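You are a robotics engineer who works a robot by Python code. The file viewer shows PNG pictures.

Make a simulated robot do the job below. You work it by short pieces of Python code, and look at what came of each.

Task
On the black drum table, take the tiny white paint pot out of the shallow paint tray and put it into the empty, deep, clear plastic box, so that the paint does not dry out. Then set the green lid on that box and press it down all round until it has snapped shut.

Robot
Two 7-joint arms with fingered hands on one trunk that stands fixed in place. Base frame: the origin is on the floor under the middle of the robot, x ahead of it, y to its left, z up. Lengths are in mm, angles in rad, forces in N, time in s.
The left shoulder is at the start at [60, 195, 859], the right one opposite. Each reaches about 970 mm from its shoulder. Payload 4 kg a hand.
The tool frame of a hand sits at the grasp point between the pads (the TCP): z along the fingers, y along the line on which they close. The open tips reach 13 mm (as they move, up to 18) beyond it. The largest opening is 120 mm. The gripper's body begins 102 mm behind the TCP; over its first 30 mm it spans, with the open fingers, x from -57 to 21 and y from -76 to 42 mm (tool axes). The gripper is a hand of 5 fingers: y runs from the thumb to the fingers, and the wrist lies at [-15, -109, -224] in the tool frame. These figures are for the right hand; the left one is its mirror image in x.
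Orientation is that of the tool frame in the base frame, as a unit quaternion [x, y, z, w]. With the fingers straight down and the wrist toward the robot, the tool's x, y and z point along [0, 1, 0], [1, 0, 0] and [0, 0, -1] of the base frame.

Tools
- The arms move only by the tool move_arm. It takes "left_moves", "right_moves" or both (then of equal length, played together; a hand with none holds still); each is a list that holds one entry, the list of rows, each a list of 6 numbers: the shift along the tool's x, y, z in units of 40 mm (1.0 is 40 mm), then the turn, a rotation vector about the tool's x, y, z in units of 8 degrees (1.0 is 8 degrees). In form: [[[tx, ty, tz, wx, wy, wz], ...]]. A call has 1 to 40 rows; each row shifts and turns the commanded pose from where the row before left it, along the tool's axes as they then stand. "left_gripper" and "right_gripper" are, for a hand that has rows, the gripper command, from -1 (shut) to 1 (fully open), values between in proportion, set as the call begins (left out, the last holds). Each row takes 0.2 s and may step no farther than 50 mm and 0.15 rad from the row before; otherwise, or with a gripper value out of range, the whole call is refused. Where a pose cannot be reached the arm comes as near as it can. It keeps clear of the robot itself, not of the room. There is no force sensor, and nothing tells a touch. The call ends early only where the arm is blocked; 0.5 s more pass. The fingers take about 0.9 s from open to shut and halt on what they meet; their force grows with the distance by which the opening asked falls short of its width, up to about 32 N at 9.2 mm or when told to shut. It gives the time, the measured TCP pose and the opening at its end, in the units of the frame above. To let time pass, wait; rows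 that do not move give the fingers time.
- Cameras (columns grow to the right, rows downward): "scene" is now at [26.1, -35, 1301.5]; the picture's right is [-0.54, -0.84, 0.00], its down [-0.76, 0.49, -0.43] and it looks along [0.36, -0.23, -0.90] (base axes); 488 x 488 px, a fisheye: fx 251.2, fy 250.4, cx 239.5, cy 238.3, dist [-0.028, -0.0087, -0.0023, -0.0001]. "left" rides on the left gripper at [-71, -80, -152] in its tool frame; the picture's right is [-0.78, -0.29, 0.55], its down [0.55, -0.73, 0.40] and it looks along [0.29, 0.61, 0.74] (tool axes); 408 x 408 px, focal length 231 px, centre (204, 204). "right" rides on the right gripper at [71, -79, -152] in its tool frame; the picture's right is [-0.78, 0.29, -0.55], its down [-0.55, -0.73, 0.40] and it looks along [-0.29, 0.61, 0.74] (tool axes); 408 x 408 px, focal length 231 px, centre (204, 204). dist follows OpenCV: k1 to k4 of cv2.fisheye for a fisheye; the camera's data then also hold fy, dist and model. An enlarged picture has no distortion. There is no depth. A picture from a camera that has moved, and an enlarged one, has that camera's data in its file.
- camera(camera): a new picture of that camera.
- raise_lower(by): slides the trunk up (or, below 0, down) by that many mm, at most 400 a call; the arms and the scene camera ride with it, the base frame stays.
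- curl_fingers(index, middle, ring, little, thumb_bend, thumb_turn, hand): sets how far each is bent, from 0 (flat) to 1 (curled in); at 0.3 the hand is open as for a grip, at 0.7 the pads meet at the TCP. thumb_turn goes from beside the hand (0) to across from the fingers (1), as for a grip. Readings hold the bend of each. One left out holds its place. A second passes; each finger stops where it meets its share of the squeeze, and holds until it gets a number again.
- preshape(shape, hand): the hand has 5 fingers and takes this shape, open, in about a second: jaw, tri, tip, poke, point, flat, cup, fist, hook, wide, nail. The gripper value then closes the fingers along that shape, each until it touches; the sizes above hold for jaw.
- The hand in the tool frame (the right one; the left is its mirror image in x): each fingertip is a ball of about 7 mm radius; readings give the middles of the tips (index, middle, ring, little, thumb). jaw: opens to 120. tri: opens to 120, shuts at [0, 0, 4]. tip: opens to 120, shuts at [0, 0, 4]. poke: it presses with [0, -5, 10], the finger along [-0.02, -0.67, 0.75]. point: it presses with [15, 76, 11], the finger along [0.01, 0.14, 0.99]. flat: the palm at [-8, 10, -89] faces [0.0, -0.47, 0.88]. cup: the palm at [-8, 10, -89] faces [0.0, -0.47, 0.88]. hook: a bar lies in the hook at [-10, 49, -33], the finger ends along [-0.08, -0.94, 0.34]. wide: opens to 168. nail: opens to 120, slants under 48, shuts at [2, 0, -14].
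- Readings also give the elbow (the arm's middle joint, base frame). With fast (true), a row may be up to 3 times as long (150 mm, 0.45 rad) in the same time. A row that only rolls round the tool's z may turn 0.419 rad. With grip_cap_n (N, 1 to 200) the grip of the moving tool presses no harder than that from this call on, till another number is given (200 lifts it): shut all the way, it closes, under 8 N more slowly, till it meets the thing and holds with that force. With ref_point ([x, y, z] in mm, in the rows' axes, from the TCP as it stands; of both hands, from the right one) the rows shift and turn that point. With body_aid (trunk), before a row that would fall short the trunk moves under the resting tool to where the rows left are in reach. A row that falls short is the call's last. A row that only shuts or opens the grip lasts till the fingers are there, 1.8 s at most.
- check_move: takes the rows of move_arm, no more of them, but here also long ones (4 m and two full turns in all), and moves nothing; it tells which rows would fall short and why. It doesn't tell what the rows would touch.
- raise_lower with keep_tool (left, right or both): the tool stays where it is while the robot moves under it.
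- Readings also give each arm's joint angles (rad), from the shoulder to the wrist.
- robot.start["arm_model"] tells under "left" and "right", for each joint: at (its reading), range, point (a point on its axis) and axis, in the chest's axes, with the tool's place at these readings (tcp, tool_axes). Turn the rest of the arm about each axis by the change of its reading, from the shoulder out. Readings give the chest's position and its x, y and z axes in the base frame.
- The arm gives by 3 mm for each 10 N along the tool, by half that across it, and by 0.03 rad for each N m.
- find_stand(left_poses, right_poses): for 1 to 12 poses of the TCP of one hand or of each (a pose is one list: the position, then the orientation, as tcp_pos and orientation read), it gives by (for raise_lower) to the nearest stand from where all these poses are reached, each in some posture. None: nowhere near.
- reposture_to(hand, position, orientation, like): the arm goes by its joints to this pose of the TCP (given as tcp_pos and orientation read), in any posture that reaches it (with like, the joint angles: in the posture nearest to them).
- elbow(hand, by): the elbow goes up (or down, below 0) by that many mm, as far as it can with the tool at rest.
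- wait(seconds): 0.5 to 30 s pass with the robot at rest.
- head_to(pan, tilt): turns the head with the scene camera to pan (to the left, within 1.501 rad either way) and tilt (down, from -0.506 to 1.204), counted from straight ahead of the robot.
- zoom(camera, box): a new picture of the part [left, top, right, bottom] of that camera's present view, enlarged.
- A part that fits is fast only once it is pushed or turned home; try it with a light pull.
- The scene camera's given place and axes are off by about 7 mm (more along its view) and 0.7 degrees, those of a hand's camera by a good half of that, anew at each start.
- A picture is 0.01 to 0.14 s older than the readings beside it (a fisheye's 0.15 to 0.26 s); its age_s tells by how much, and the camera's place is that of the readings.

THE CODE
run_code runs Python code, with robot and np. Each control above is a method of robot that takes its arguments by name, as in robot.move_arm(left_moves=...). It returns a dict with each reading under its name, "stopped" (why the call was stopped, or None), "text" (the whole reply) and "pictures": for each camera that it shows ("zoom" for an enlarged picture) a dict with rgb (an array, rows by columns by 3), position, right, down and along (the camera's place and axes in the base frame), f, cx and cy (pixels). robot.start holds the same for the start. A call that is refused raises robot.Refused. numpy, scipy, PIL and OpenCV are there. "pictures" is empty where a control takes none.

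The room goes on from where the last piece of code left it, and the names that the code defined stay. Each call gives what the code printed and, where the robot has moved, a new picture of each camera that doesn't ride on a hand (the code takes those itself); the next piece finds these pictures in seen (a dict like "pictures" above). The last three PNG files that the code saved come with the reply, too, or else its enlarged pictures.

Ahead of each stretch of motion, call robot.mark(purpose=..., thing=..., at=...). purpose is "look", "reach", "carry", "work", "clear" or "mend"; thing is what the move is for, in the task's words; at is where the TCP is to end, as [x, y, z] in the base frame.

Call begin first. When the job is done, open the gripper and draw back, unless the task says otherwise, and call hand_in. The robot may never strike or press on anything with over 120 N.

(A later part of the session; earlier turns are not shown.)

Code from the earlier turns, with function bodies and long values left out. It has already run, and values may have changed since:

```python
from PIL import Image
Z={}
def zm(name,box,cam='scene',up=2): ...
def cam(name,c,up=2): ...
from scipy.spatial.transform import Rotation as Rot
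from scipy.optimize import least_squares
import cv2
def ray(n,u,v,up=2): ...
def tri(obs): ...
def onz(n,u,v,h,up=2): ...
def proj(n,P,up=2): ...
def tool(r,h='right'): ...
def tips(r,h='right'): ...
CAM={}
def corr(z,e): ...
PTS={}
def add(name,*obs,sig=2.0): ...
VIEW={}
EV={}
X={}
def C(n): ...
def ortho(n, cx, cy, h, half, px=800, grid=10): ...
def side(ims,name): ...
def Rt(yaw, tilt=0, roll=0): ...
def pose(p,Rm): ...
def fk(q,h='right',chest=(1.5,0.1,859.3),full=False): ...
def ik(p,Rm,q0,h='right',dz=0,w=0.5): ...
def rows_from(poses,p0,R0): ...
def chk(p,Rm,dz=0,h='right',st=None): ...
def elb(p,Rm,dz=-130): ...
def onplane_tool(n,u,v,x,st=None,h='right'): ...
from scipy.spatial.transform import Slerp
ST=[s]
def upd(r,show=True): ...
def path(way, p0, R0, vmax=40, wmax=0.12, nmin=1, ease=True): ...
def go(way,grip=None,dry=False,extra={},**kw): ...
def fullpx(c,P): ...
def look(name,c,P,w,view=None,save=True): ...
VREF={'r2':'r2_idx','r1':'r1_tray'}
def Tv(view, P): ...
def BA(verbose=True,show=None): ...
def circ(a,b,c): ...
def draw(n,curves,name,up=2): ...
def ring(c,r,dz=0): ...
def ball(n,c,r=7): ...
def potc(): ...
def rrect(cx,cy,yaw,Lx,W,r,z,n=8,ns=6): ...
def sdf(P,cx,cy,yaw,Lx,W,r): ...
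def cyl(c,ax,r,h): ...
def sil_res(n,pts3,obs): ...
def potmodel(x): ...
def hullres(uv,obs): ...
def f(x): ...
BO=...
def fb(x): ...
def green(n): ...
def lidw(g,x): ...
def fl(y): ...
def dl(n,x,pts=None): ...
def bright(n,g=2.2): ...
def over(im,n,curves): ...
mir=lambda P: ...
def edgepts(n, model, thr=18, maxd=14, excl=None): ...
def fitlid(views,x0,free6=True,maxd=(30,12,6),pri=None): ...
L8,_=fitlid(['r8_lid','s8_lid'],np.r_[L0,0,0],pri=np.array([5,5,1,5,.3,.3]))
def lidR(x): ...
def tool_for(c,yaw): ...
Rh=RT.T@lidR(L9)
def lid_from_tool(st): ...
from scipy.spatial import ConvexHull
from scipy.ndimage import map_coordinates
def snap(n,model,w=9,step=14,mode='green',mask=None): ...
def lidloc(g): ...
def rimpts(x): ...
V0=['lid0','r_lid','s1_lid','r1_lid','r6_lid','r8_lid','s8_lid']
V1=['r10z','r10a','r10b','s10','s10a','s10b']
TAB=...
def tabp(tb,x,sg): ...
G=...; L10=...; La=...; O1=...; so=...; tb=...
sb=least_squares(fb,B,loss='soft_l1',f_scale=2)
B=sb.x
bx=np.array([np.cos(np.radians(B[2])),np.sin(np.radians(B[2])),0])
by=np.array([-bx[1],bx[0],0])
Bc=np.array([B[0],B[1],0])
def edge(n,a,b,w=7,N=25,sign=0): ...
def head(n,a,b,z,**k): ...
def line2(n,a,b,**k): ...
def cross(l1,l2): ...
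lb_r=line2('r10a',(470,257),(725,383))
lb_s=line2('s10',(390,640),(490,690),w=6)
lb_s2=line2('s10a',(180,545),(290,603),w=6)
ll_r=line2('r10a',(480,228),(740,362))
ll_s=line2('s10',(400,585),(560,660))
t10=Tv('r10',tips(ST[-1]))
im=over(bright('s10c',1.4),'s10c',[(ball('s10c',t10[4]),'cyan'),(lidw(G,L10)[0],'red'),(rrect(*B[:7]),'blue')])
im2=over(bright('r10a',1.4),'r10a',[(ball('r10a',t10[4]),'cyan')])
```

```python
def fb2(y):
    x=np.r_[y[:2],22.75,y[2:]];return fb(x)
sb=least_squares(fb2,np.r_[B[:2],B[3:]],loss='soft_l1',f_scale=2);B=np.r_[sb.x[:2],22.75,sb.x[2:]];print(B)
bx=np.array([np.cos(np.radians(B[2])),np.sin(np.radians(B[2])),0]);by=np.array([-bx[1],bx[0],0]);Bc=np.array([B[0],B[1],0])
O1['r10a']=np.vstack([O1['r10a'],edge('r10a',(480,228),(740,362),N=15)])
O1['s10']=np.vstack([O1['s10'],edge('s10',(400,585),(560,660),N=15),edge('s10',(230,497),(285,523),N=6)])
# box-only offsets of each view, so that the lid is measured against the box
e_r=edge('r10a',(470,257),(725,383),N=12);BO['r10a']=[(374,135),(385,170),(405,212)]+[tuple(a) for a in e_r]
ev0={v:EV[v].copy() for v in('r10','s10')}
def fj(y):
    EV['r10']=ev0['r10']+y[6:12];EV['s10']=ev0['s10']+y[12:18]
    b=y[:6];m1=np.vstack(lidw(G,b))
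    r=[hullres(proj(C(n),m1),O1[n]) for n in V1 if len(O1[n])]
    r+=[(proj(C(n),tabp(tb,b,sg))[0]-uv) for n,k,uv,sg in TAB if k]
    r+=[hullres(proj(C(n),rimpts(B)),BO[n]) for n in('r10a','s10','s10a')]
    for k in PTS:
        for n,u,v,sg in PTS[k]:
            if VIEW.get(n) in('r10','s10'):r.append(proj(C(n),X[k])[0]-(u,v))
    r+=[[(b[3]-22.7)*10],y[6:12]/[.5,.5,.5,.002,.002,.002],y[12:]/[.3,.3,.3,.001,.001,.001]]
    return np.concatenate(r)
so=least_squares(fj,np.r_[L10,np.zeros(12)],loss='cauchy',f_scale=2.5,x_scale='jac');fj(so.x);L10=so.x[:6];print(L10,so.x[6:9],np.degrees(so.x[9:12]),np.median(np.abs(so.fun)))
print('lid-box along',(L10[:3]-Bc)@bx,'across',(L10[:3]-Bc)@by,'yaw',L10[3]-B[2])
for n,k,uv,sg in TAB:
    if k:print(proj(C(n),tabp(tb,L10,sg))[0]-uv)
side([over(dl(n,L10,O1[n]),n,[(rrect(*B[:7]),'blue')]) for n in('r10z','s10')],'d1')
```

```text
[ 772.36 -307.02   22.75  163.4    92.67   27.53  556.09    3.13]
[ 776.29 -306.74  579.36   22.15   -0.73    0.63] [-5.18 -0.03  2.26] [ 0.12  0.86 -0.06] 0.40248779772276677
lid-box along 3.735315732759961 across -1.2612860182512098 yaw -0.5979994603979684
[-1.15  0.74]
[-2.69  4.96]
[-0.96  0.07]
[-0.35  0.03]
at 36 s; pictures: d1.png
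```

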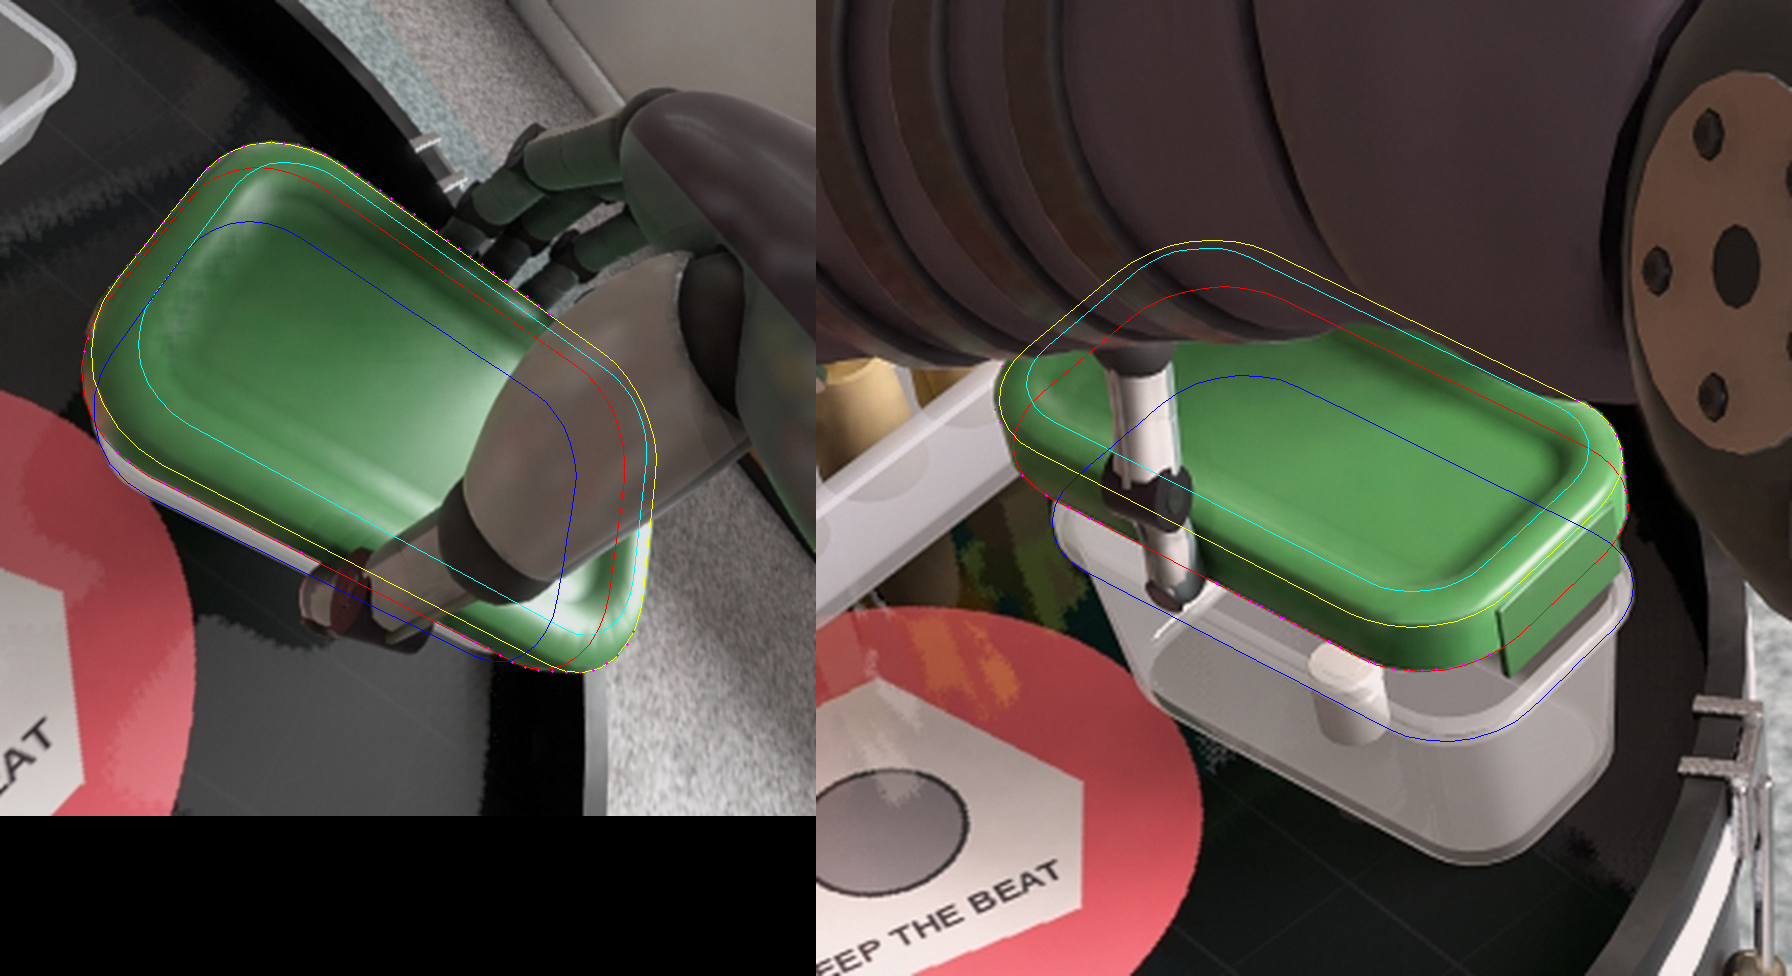

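```python
EV.update(ev0)
pT,RT=tool(ST[-1])
dxy=-3.4*bx+1.4*by
R2=Rot.from_euler('z',0.3,degrees=True).as_matrix()@Rot.from_rotvec(np.radians(0.5)*bx).as_matrix()@RT
go([(pT+dxy+[0,0,-6],R2),(pT+dxy+[0,0,-16],R2)],vmax=5,nmin=4)
def views(tag,v):
    look('s'+tag,'scene',[774,-307,555],50,'s'+v,False)
    z=robot.zoom(camera='right',box=[50,225,210,385])['pictures']['zoom'];Z['r'+tag+'a']=z;CAM['r'+tag+'a']='right';VIEW['r'+tag+'a']='r'+tag
    z=robot.zoom(camera='right',box=[50,135,310,395])['pictures']['zoom'];Z['r'+tag+'z']=z;CAM['r'+tag+'z']='right';VIEW['r'+tag+'z']='r'+tag
    EV['r'+tag]=EV['r10'].copy();VREF['r'+tag]='r'+tag+'a'
views('11','10')
Lc=np.r_[B[0],B[1],563.6,22.75,0,0]
side([draw(n,[],None) for n in('r11a','s11')],'d1')
side([over(dl(n,Lc),n,[(rrect(*B[:7]),'blue')]) for n in('r11z','s11')],'d2')
```

```text
t 37.2 stop None tcp [ 772.4 -301.8  574.5] yaw -66.93 tilt 0.36 roll -0.04 open 95.7 q [0.019, 0.925, 0.134, 1.232, -1.255, 1.143, 1.843] chest [1.3, -0.4, 729.1]
  tips [[6.2, 56.5, 5.3], [-10.9, 56.1, 5.1], [-27.8, 55.9, 0.6], [-43.0, 55.4, -14.6], [-0.5, -50.5, 4.5]] bend [0.38, 0.37, 0.38, 0.4, 0.39, 0.99]
at 37 s; pictures: scene, d1.png, d2.png
```

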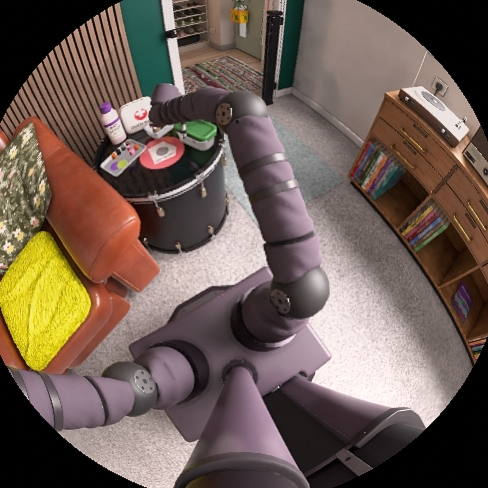

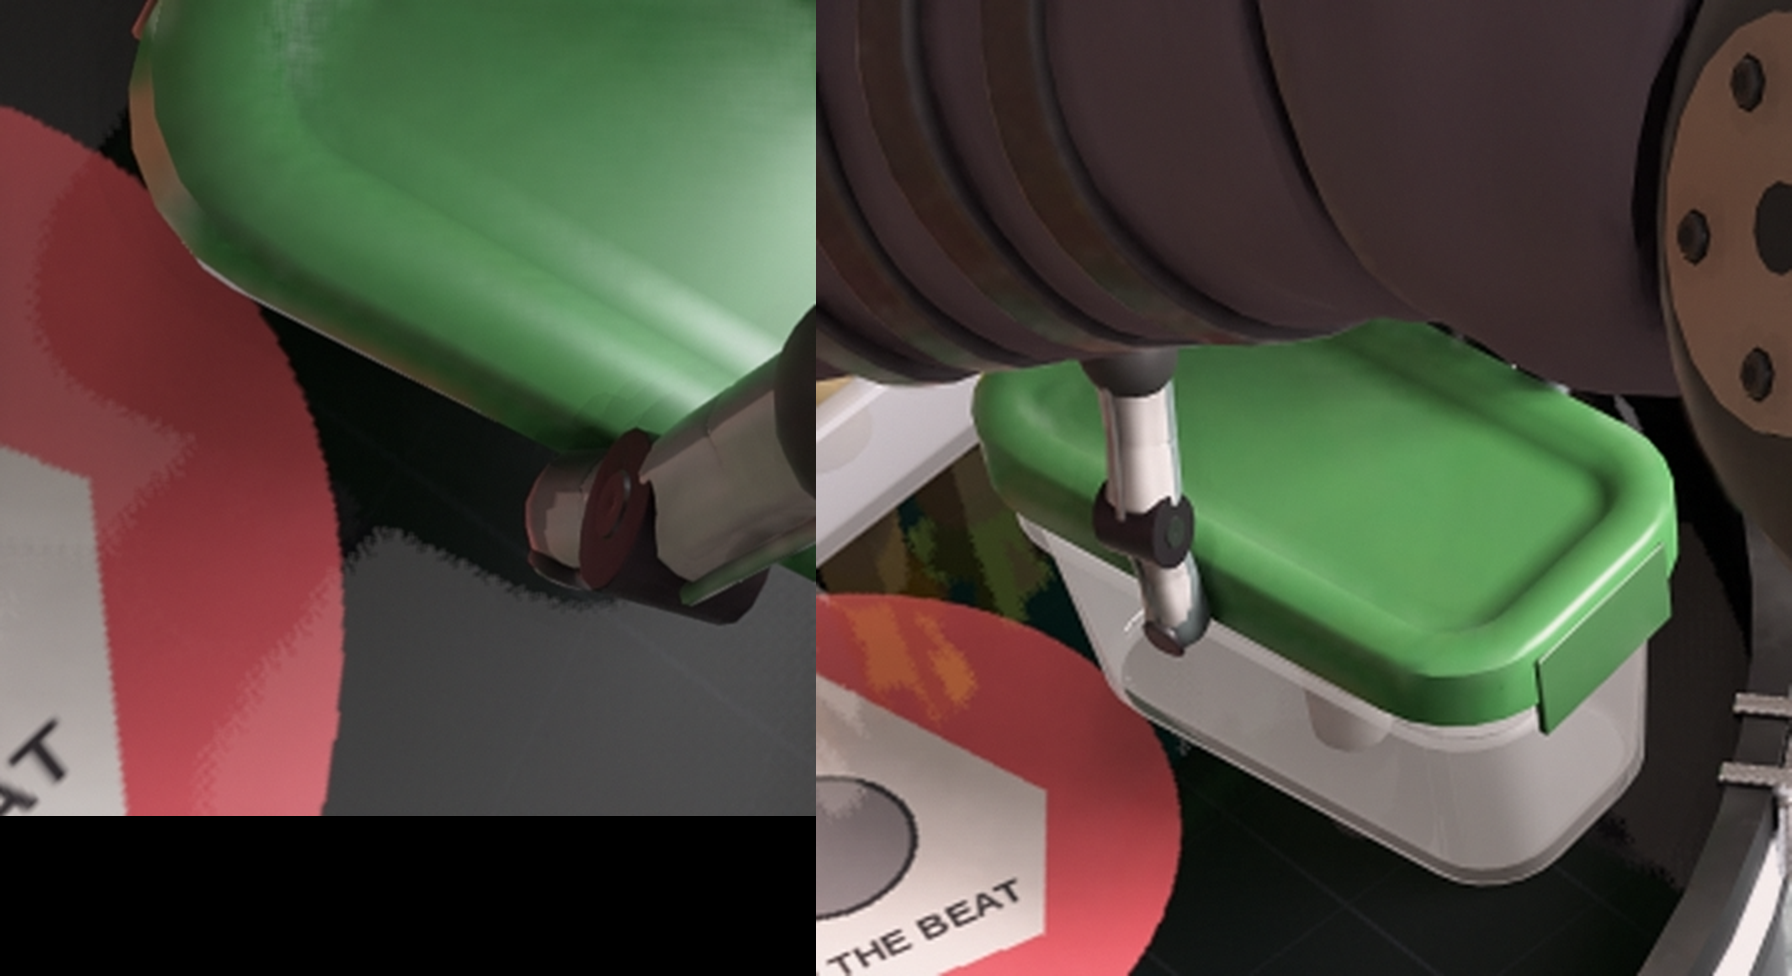

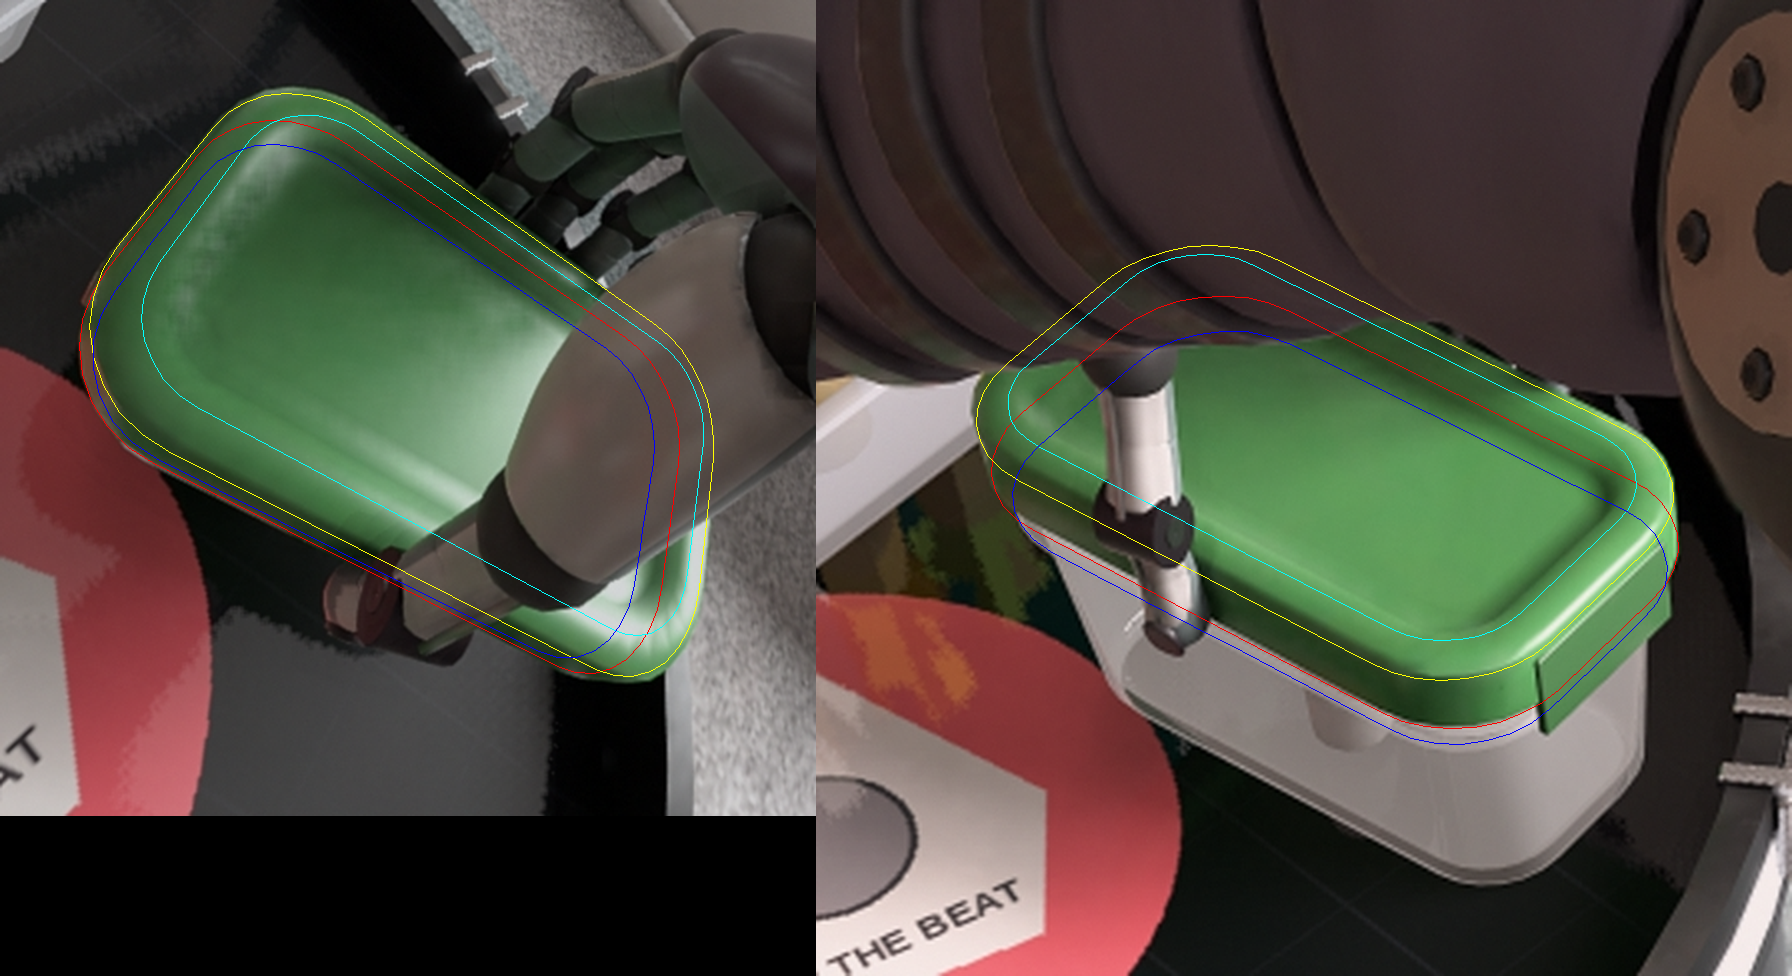

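```python
def fit2(vs,x0,tabs=[],pri=np.array([5,5,5,1,3,3.]),ws=(9,5,4)):
    x=np.array(x0,float)
    for w in ws:
        ob={n:snap(n,np.vstack(lidw(G,x)),w=w,step=10) for n in vs}
        def f(y):
            m=np.vstack(lidw(G,y));r=[hullres(proj(C(n),m),ob[n]) for n in vs if len(ob[n])]
            r+=[(proj(C(n),tabp(tb,y,sg))[0]-uv) for n,uv,sg in tabs]
            return np.concatenate(r+[(y-x0)/pri])
        so=least_squares(f,x,loss='soft_l1',f_scale=1.);x=so.x
    print('lid',x,'along %.2f across %.2f'%((x[:3]-Bc)@bx,(x[:3]-Bc)@by),'med %.2f'%np.median(np.abs(so.fun)),{n:len(ob[n]) for n in ob})
    return x,ob
print('hx3 in r11a',proj(C('r11a'),X['hx3']),'seen (91,478)');print('hx3 in s11',proj(C('s11'),X['hx3']),'seen (230,790)')
head('s11',(330,722),(610,872),499)
L11,ob=fit2(['s11','r11a','r11z'],Lc,[('s11',(731,734),(1,-1)),('s11',(722,662),(1,1)),('s11',(846,545),(-1,1)),('s11',(854,615),(-1,-1))])
L10b,_=fit2(['s10','s10a','r10a','r10z'],L10,[(n,uv,sg) for n,k,uv,sg in TAB if k])
for st,Lx,v in((ST[-2],L10b,'r10'),(ST[-1],L11,'r11')):
    p,A=tool(st);print('in hand',A.T@(Lx[:3]-Tv(v,p)),np.degrees(Rot.from_matrix(Rh.T@A.T@lidR(Lx)).as_rotvec()))
# same crop of both hand pictures
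def crop_like(n,ref):
    a,b=Z[n],Z[ref];k=b['f']/a['f'];M=np.array([[k,0,b['cx']-k*a['cx']+(k-1)*.5],[0,k,b['cy']-k*a['cy']+(k-1)*.5]])
    return cv2.warpAffine(a['rgb'],M,b['rgb'].shape[:2],flags=cv2.INTER_CUBIC)
A_=crop_like('r10z','r11z');B_=Z['r11z']['rgb']
m=np.stack([A_[...,1],B_[...,1],B_[...,1]],2)
side([Image.fromarray(x).resize((816,816),Image.LANCZOS) for x in(A_,m)],'d1')
```

```text
hx3 in r11a [[ 95.22 483.48]] seen (91,478)
hx3 in s11 [[231.22 790.3 ]] seen (230,790)
s11 long yaw 22.73 off 35.06 range -46.0 48.0 rms 0.03
lid [ 771.91 -306.17  566.22   22.95   -0.06   -1.08] along -0.08 across 0.96 med 0.59 {'s11': 79, 'r11a': 13, 'r11z': 99}
lid [ 774.85 -306.    581.39   21.86   -1.23    0.12] along 2.69 across -0.02 med 0.88 {'s10': 58, 's10a': 53, 'r10a': 6, 'r10z': 93}
in hand [-4.18  3.88  9.88] [-1.14  0.47 -0.6 ]
in hand [-2.91  4.06  8.02] [-0.59 -0.96  0.38]
at 37 s; pictures: d1.png
```

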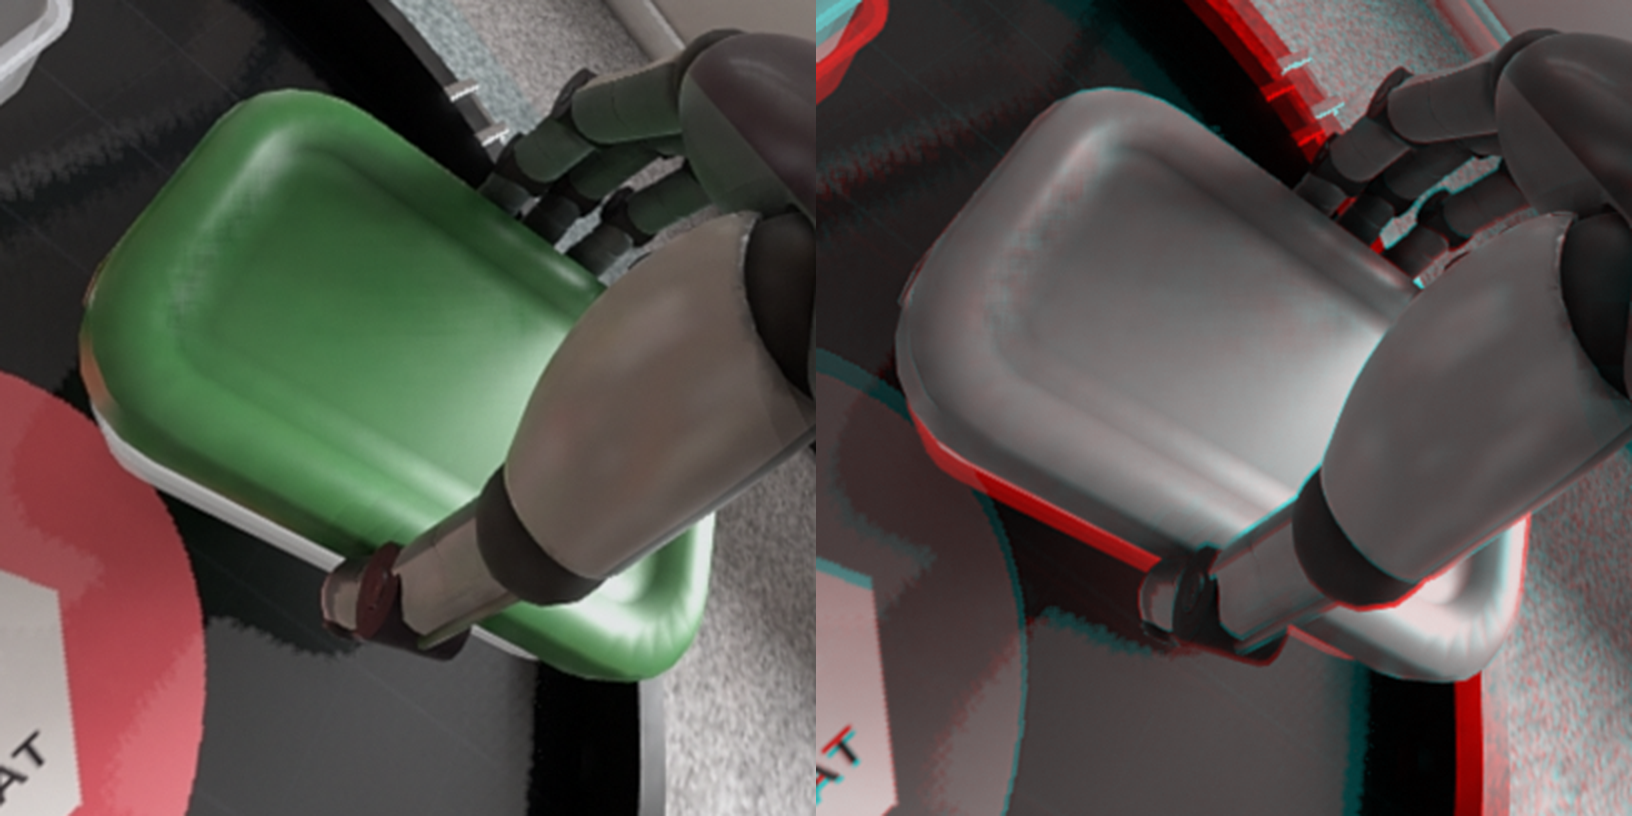

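```python
pT,RT=tool(ST[-1])
go([(pT+[0,0,-11],RT)],vmax=3.5,nmin=4)
views('12','10')
L12,ob=fit2(['s12','r12a','r12z'],L11-[0,0,10,0,0,0])
p,A=tool(ST[-1]);print('in hand',A.T@(L12[:3]-Tv('r12',p)))
head('s12',(330,722),(610,872),499)
A_=crop_like('r11z','r12z');B_=Z['r12z']['rgb'];m=np.stack([A_[...,1],B_[...,1],B_[...,1]],2)
side([Image.fromarray(m).resize((816,816),Image.LANCZOS),draw('s12',[],None)],'d1')
```

```text
t 38.6 stop None tcp [ 773.7 -301.8  565.3] yaw -66.93 tilt 0.38 roll -0.16 open 95.4 q [0.024, 0.934, 0.126, 1.243, -1.264, 1.122, 1.861] chest [1.3, -0.4, 729.1]
  tips [[6.2, 56.5, 5.3], [-10.9, 56.1, 5.1], [-27.8, 55.9, 0.6], [-43.0, 55.4, -14.6], [-0.5, -50.5, 4.5]] bend [0.38, 0.37, 0.38, 0.4, 0.39, 0.99]
lid [ 771.94 -307.11  555.7    22.83   -0.14   -4.05] along -0.42 across 0.07 med 0.56 {'s12': 73, 'r12a': 21, 'r12z': 102}
in hand [-4.47  4.42  9.34]
s12 long yaw 22.74 off 35.01 range -46.0 49.0 rms 0.02
at 39 s; pictures: scene, d1.png
```

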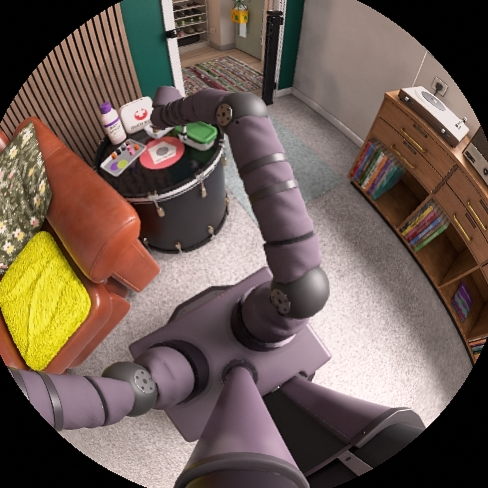

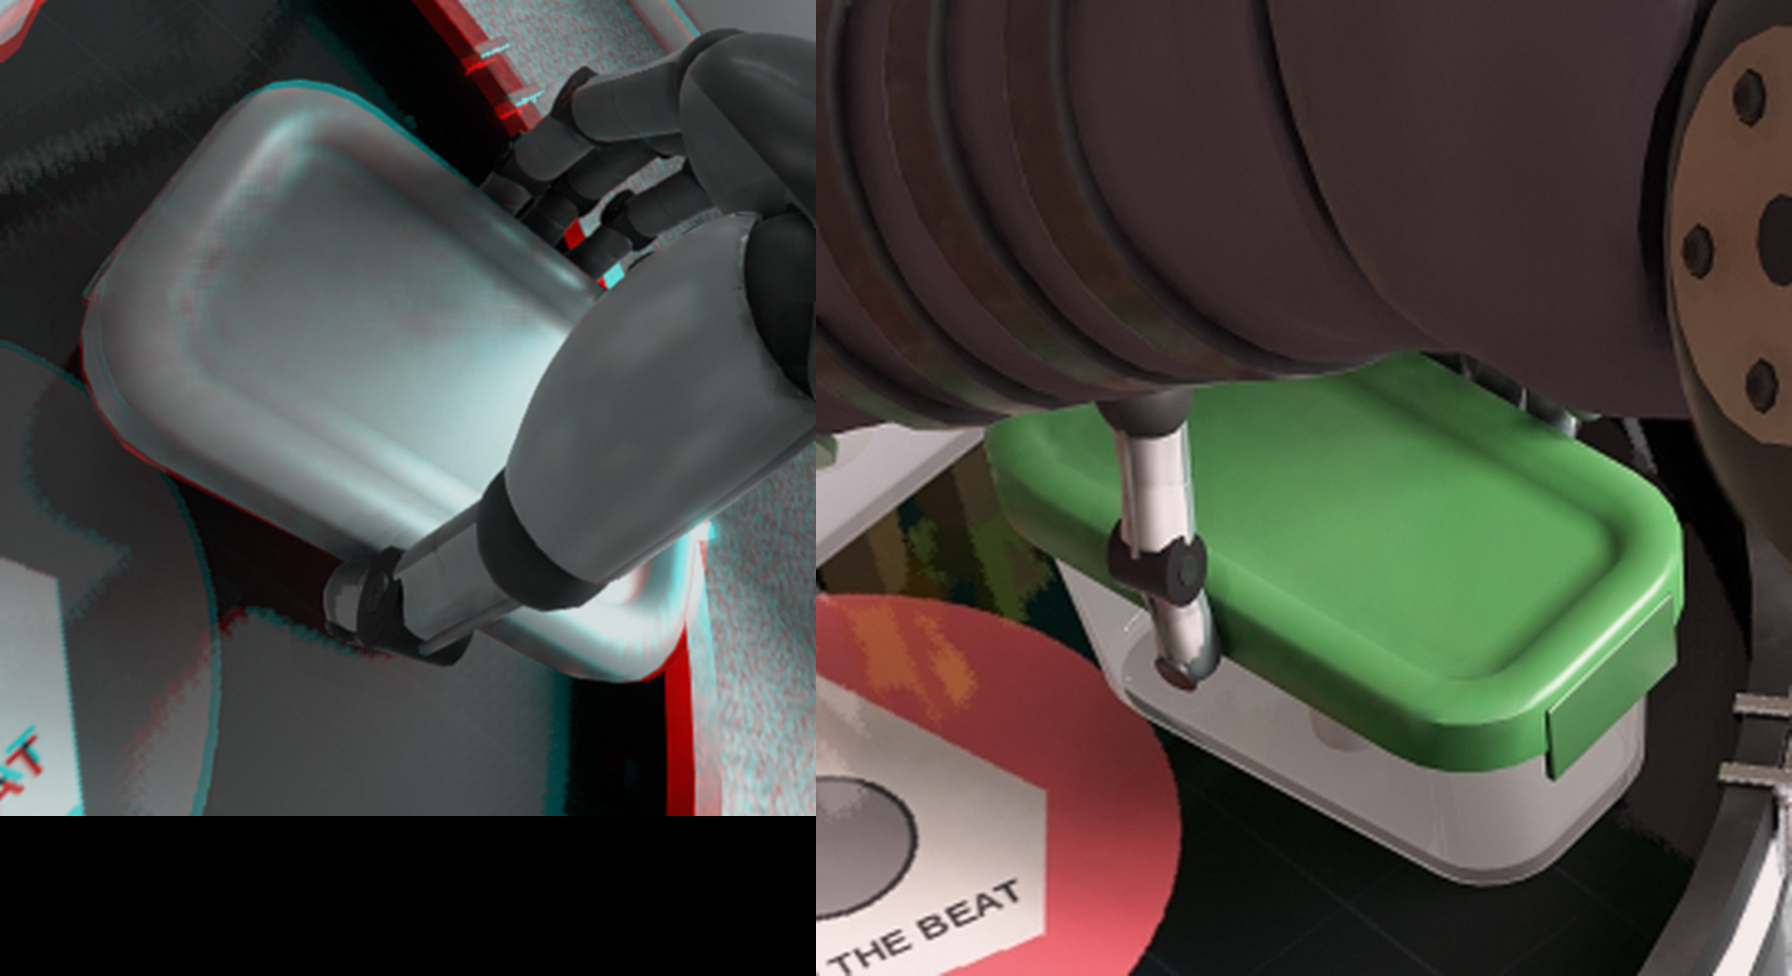

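```python
def lineS(n,a,b,**k):
    e=edge(n,a,b,**k);o=[]
    for z in(560,600):
        P=np.array([onz(C(n),u,v,z) for u,v in e]);o.append(np.median((P-Bc)@bx))
    return np.array([(o[1]-o[0])/40,o[0]])
print('far end of box  (slope, along at z=560)')
for n,a,b in[('r_box',(385,78),(520,140)),('box0',(235,380),(315,307)),('s1_box',(225,358),(320,277)),('r6_box',(470,113),(535,158)),('s6_pot',(275,548),(365,472))]:print(n,lineS(n,a,b,w=6))
print('near end of box')
for n,a,b in[('r_box',(350,677),(500,723)),('box0',(690,636),(755,568)),('s1_box',(735,636),(810,560)),('r6_box',(220,750),(360,806)),('s6_pot',(790,820),(860,748)),('s10a',(550,632),(620,562))]:print(n,lineS(n,a,b,w=6))
print('near bottom edge, along at z=499')
for n,a,b in[('s1_box',(735,778),(795,722)),('s10a',(545,783),(605,724)),('s11',(735,862),(795,802)),('s12',(735,862),(795,802))]:
    l=lineS(n,a,b,w=8);print(n,l[1]+l[0]*(499-560))
z=robot.zoom(camera='right',box=[62,175,142,255])['pictures']['zoom'];Z['r12b']=z;CAM['r12b']='right';VIEW['r12b']='r12'
z=robot.zoom(camera='right',box=[62,230,142,310])['pictures']['zoom'];Z['r12c']=z;CAM['r12c']='right';VIEW['r12c']='r12'
side([over(bright(n,1.5),n,[(rrect(*B[:7]),'blue'),(lidw(G,L12)[0],'red')]) for n in('r12b','r12c')],'d1')
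over(bright('s12',1.3),'s12',[(rrect(*B[:7]),'blue'),(lidw(G,L12)[0],'red')]).save('d2.png')
```

```text
far end of box  (slope, along at z=560)
r_box [-1.17 79.5 ]
box0 [-0.87 80.31]
s1_box [-1.05 79.33]
r6_box [-1.01 79.5 ]
s6_pot [-1.05 79.18]
near end of box
r_box [ -0.7  -84.68]
box0 [ -0.66 -84.45]
s1_box [ -0.79 -86.02]
r6_box [ -0.08 -82.29]
s6_pot [ -0.79 -86.24]
s10a [ -0.79 -86.09]
near bottom edge, along at z=499
s1_box -71.08145353057157
s10a -71.14707671219529
s11 -71.09211130910481
s12 -71.11911369607972
at 39 s; pictures: d1.png, d2.png
```

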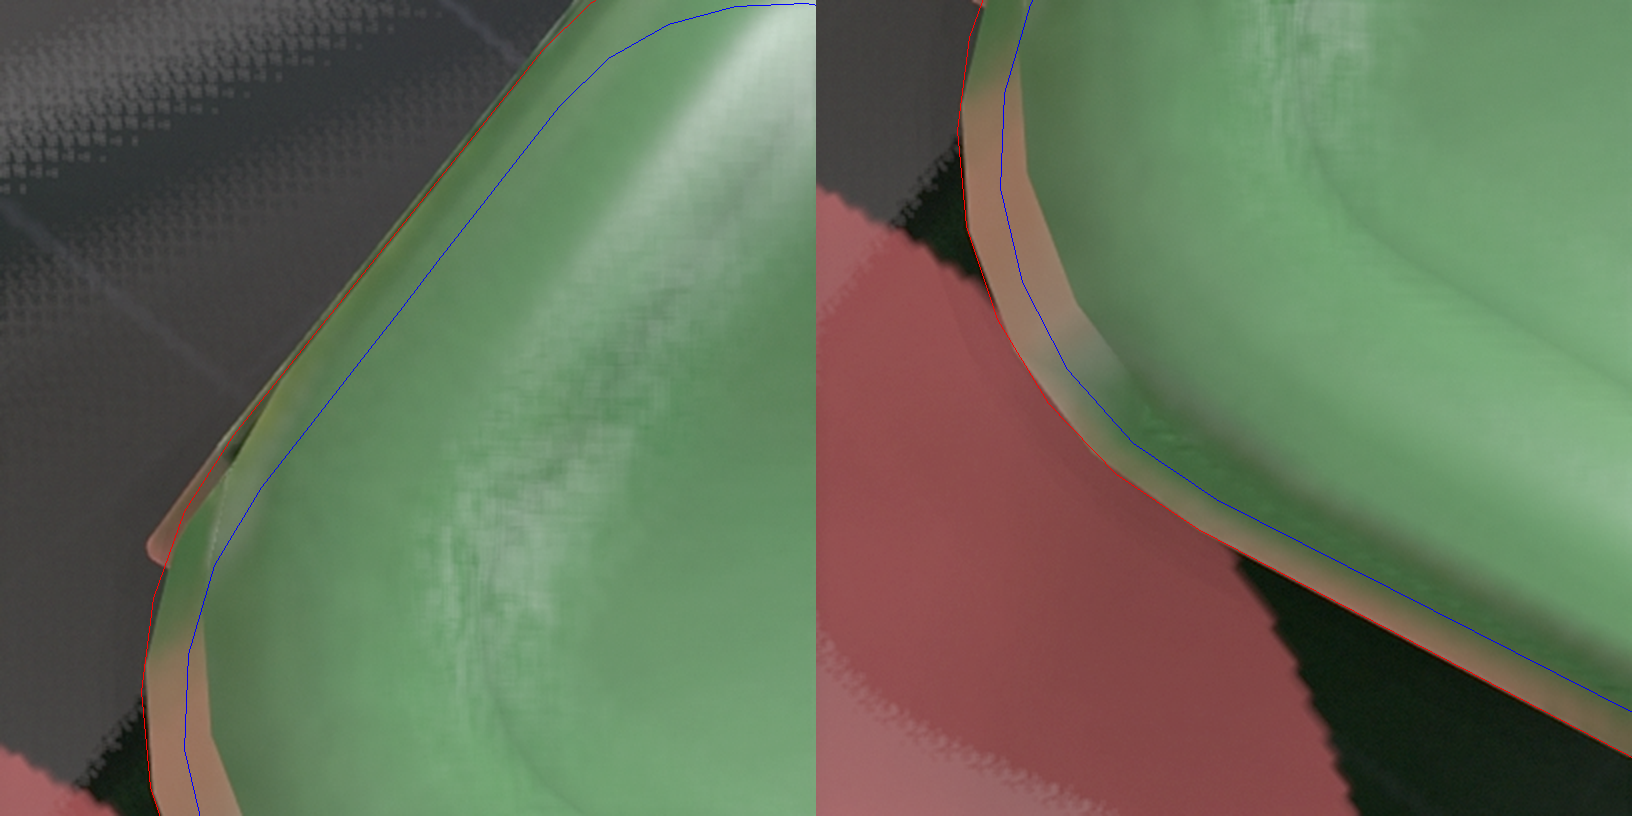

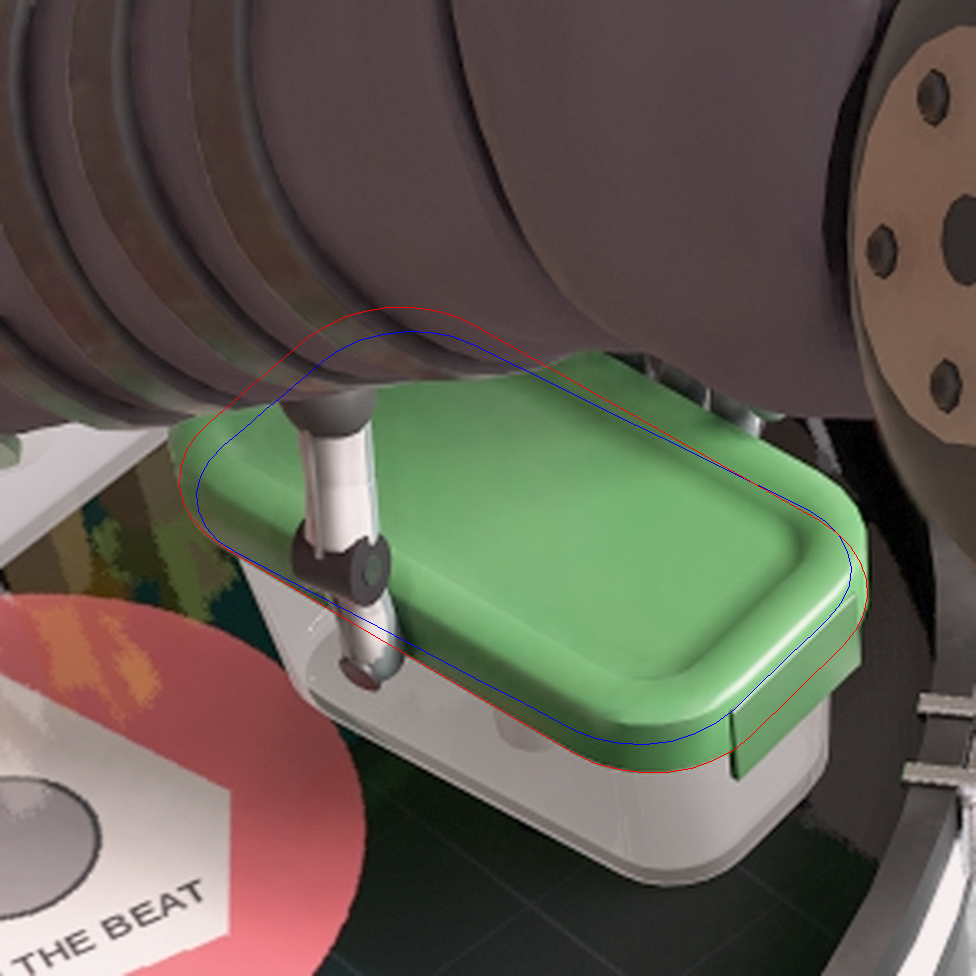

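```python
pT,RT=tool(ST[-1])
piv=Bc-82*bx+[0,0,552]
def swing(ang,sh):
    Rr=Rot.from_rotvec(np.radians(ang)*by).as_matrix();return (piv+Rr@(pT-piv)+sh,Rr@RT)
poses=[swing(0,0.9*bx),swing(0,1.6*bx),swing(1.2,1.5*bx),swing(2.4,1.2*bx),swing(3.6,0.9*bx)]
print([ (p-pT).round(1) for p,_ in poses])
upd(robot.move_arm(right_moves=[rows_from(poses,pT,RT)]))
views('13','10')
L13,ob=fit2(['s13','r13a','r13z'],np.r_[L12[:2],551,22.8,0,-1.5],ws=(14,7,4))
p,A=tool(ST[-1]);print('in hand',A.T@(L13[:3]-Tv('r13',p)))
head('s13',(330,722),(610,872),499);l=lineS('s13',(735,862),(795,802),w=8);print(l[1]+l[0]*(499-560))
A_=crop_like('r12z','r13z');B_=Z['r13z']['rgb'];m=np.stack([A_[...,1],B_[...,1],B_[...,1]],2)
side([Image.fromarray(m).resize((816,816),Image.LANCZOS),dl('s13',L13)],'d1')
```

```text
[array([0.8, 0.3, 0. ]), array([1.5, 0.6, 0. ]), array([ 1.6,  0.7, -1.8]), array([ 1.6,  0.7, -3.6]), array([ 1.4,  0.6, -5.4])]
t 39.9 stop None tcp [ 774.  -301.4  558.1] yaw -66.81 tilt 0.52 roll 3.15 open 95.9 q [0.014, 0.991, 0.131, 1.15, -1.241, 1.189, 1.789] chest [1.4, -0.4, 729.1]
  tips [[6.2, 56.5, 5.3], [-10.9, 56.1, 5.1], [-28.5, 55.8, -0.4], [-43.0, 55.4, -14.6], [-0.5, -50.5, 4.5]] bend [0.37, 0.37, 0.38, 0.4, 0.39, 0.99]
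lid [ 773.15 -306.38  549.75   22.45   -0.08    0.75] along 0.98 across 0.28 med 0.49 {'s13': 35, 'r13a': 15, 'r13z': 98}
in hand [-3.02  4.45  8.25]
s13 long yaw 22.50 off 35.49 range -46.0 48.0 rms 0.02
-71.17111206514352
at 40 s; pictures: scene, d1.png
```

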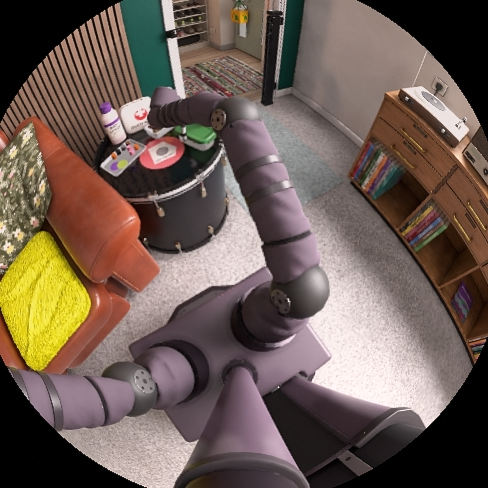

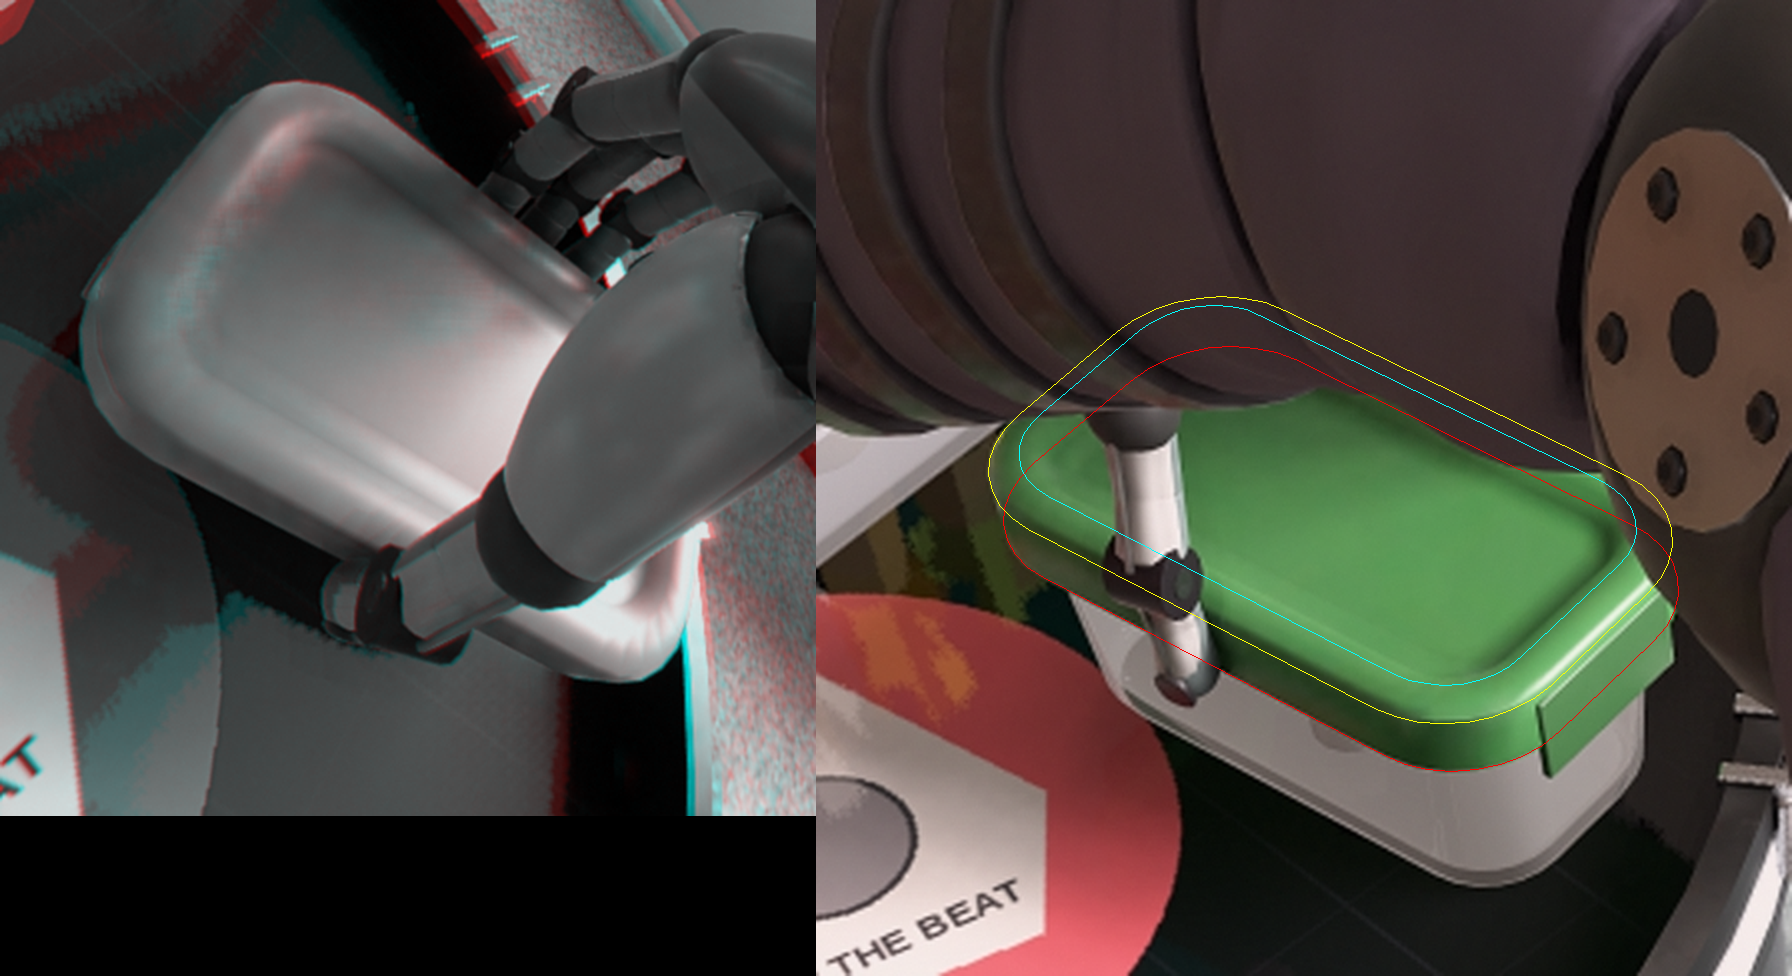

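```python
pT,RT=tool(ST[-1])
Rp=Rt(22.6-90,0.7,0)
robot.mark(purpose='clear',thing='green lid',at=[float(pT[0]),float(pT[1]),588])
mid=Slerp([0,1],Rot.from_matrix([RT,Rp]))
poses=[(pT+[0,0,-1],RT),(pT+[0,0,-1],RT),(pT+[0,0,5],RT),(pT+[0,0,18]+3*bx,mid(.5).as_matrix()),(pT+[0,0,30]+10*bx,Rp)]
upd(robot.move_arm(right_moves=[rows_from(poses,pT,RT)],right_gripper=114/60-1))
views('14','10')
L14,ob=fit2(['s14','r14a','r14z'],np.r_[L13[:2],548,22.5,0,0],ws=(14,7,4))
head('s14',(330,722),(610,872),499);l=lineS('s14',(735,862),(795,802),w=8);print(l[1]+l[0]*(499-560))
side([dl('r14z',L14),dl('s14',L14)],'d1');draw('s14',[],'d2')
```

```text
t 41.3 stop None tcp [ 784.1 -296.1  587.2] yaw -67.27 tilt 0.54 roll 0.81 open 110.5 q [0.014, 0.969, 0.171, 1.121, -1.25, 1.215, 1.784] chest [1.4, 0.7, 727.5]
  tips [[6.2, 63.3, 4.3], [-11.1, 63.6, 5.4], [-27.9, 64.2, 1.8], [-42.8, 65.8, -15.9], [0.0, -64.1, 2.8]] bend [0.32, 0.32, 0.32, 0.32, 0.33, 0.97]
lid [ 772.38 -304.84  549.61   22.53   -0.2    -0.02] along 0.86 across 2.00 med 0.51 {'s14': 93, 'r14a': 29, 'r14z': 94}
s14 long yaw 22.39 off 34.25 range -43.0 52.0 rms 0.04
-66.19058713204348
at 41 s; pictures: scene, d1.png, d2.png
```

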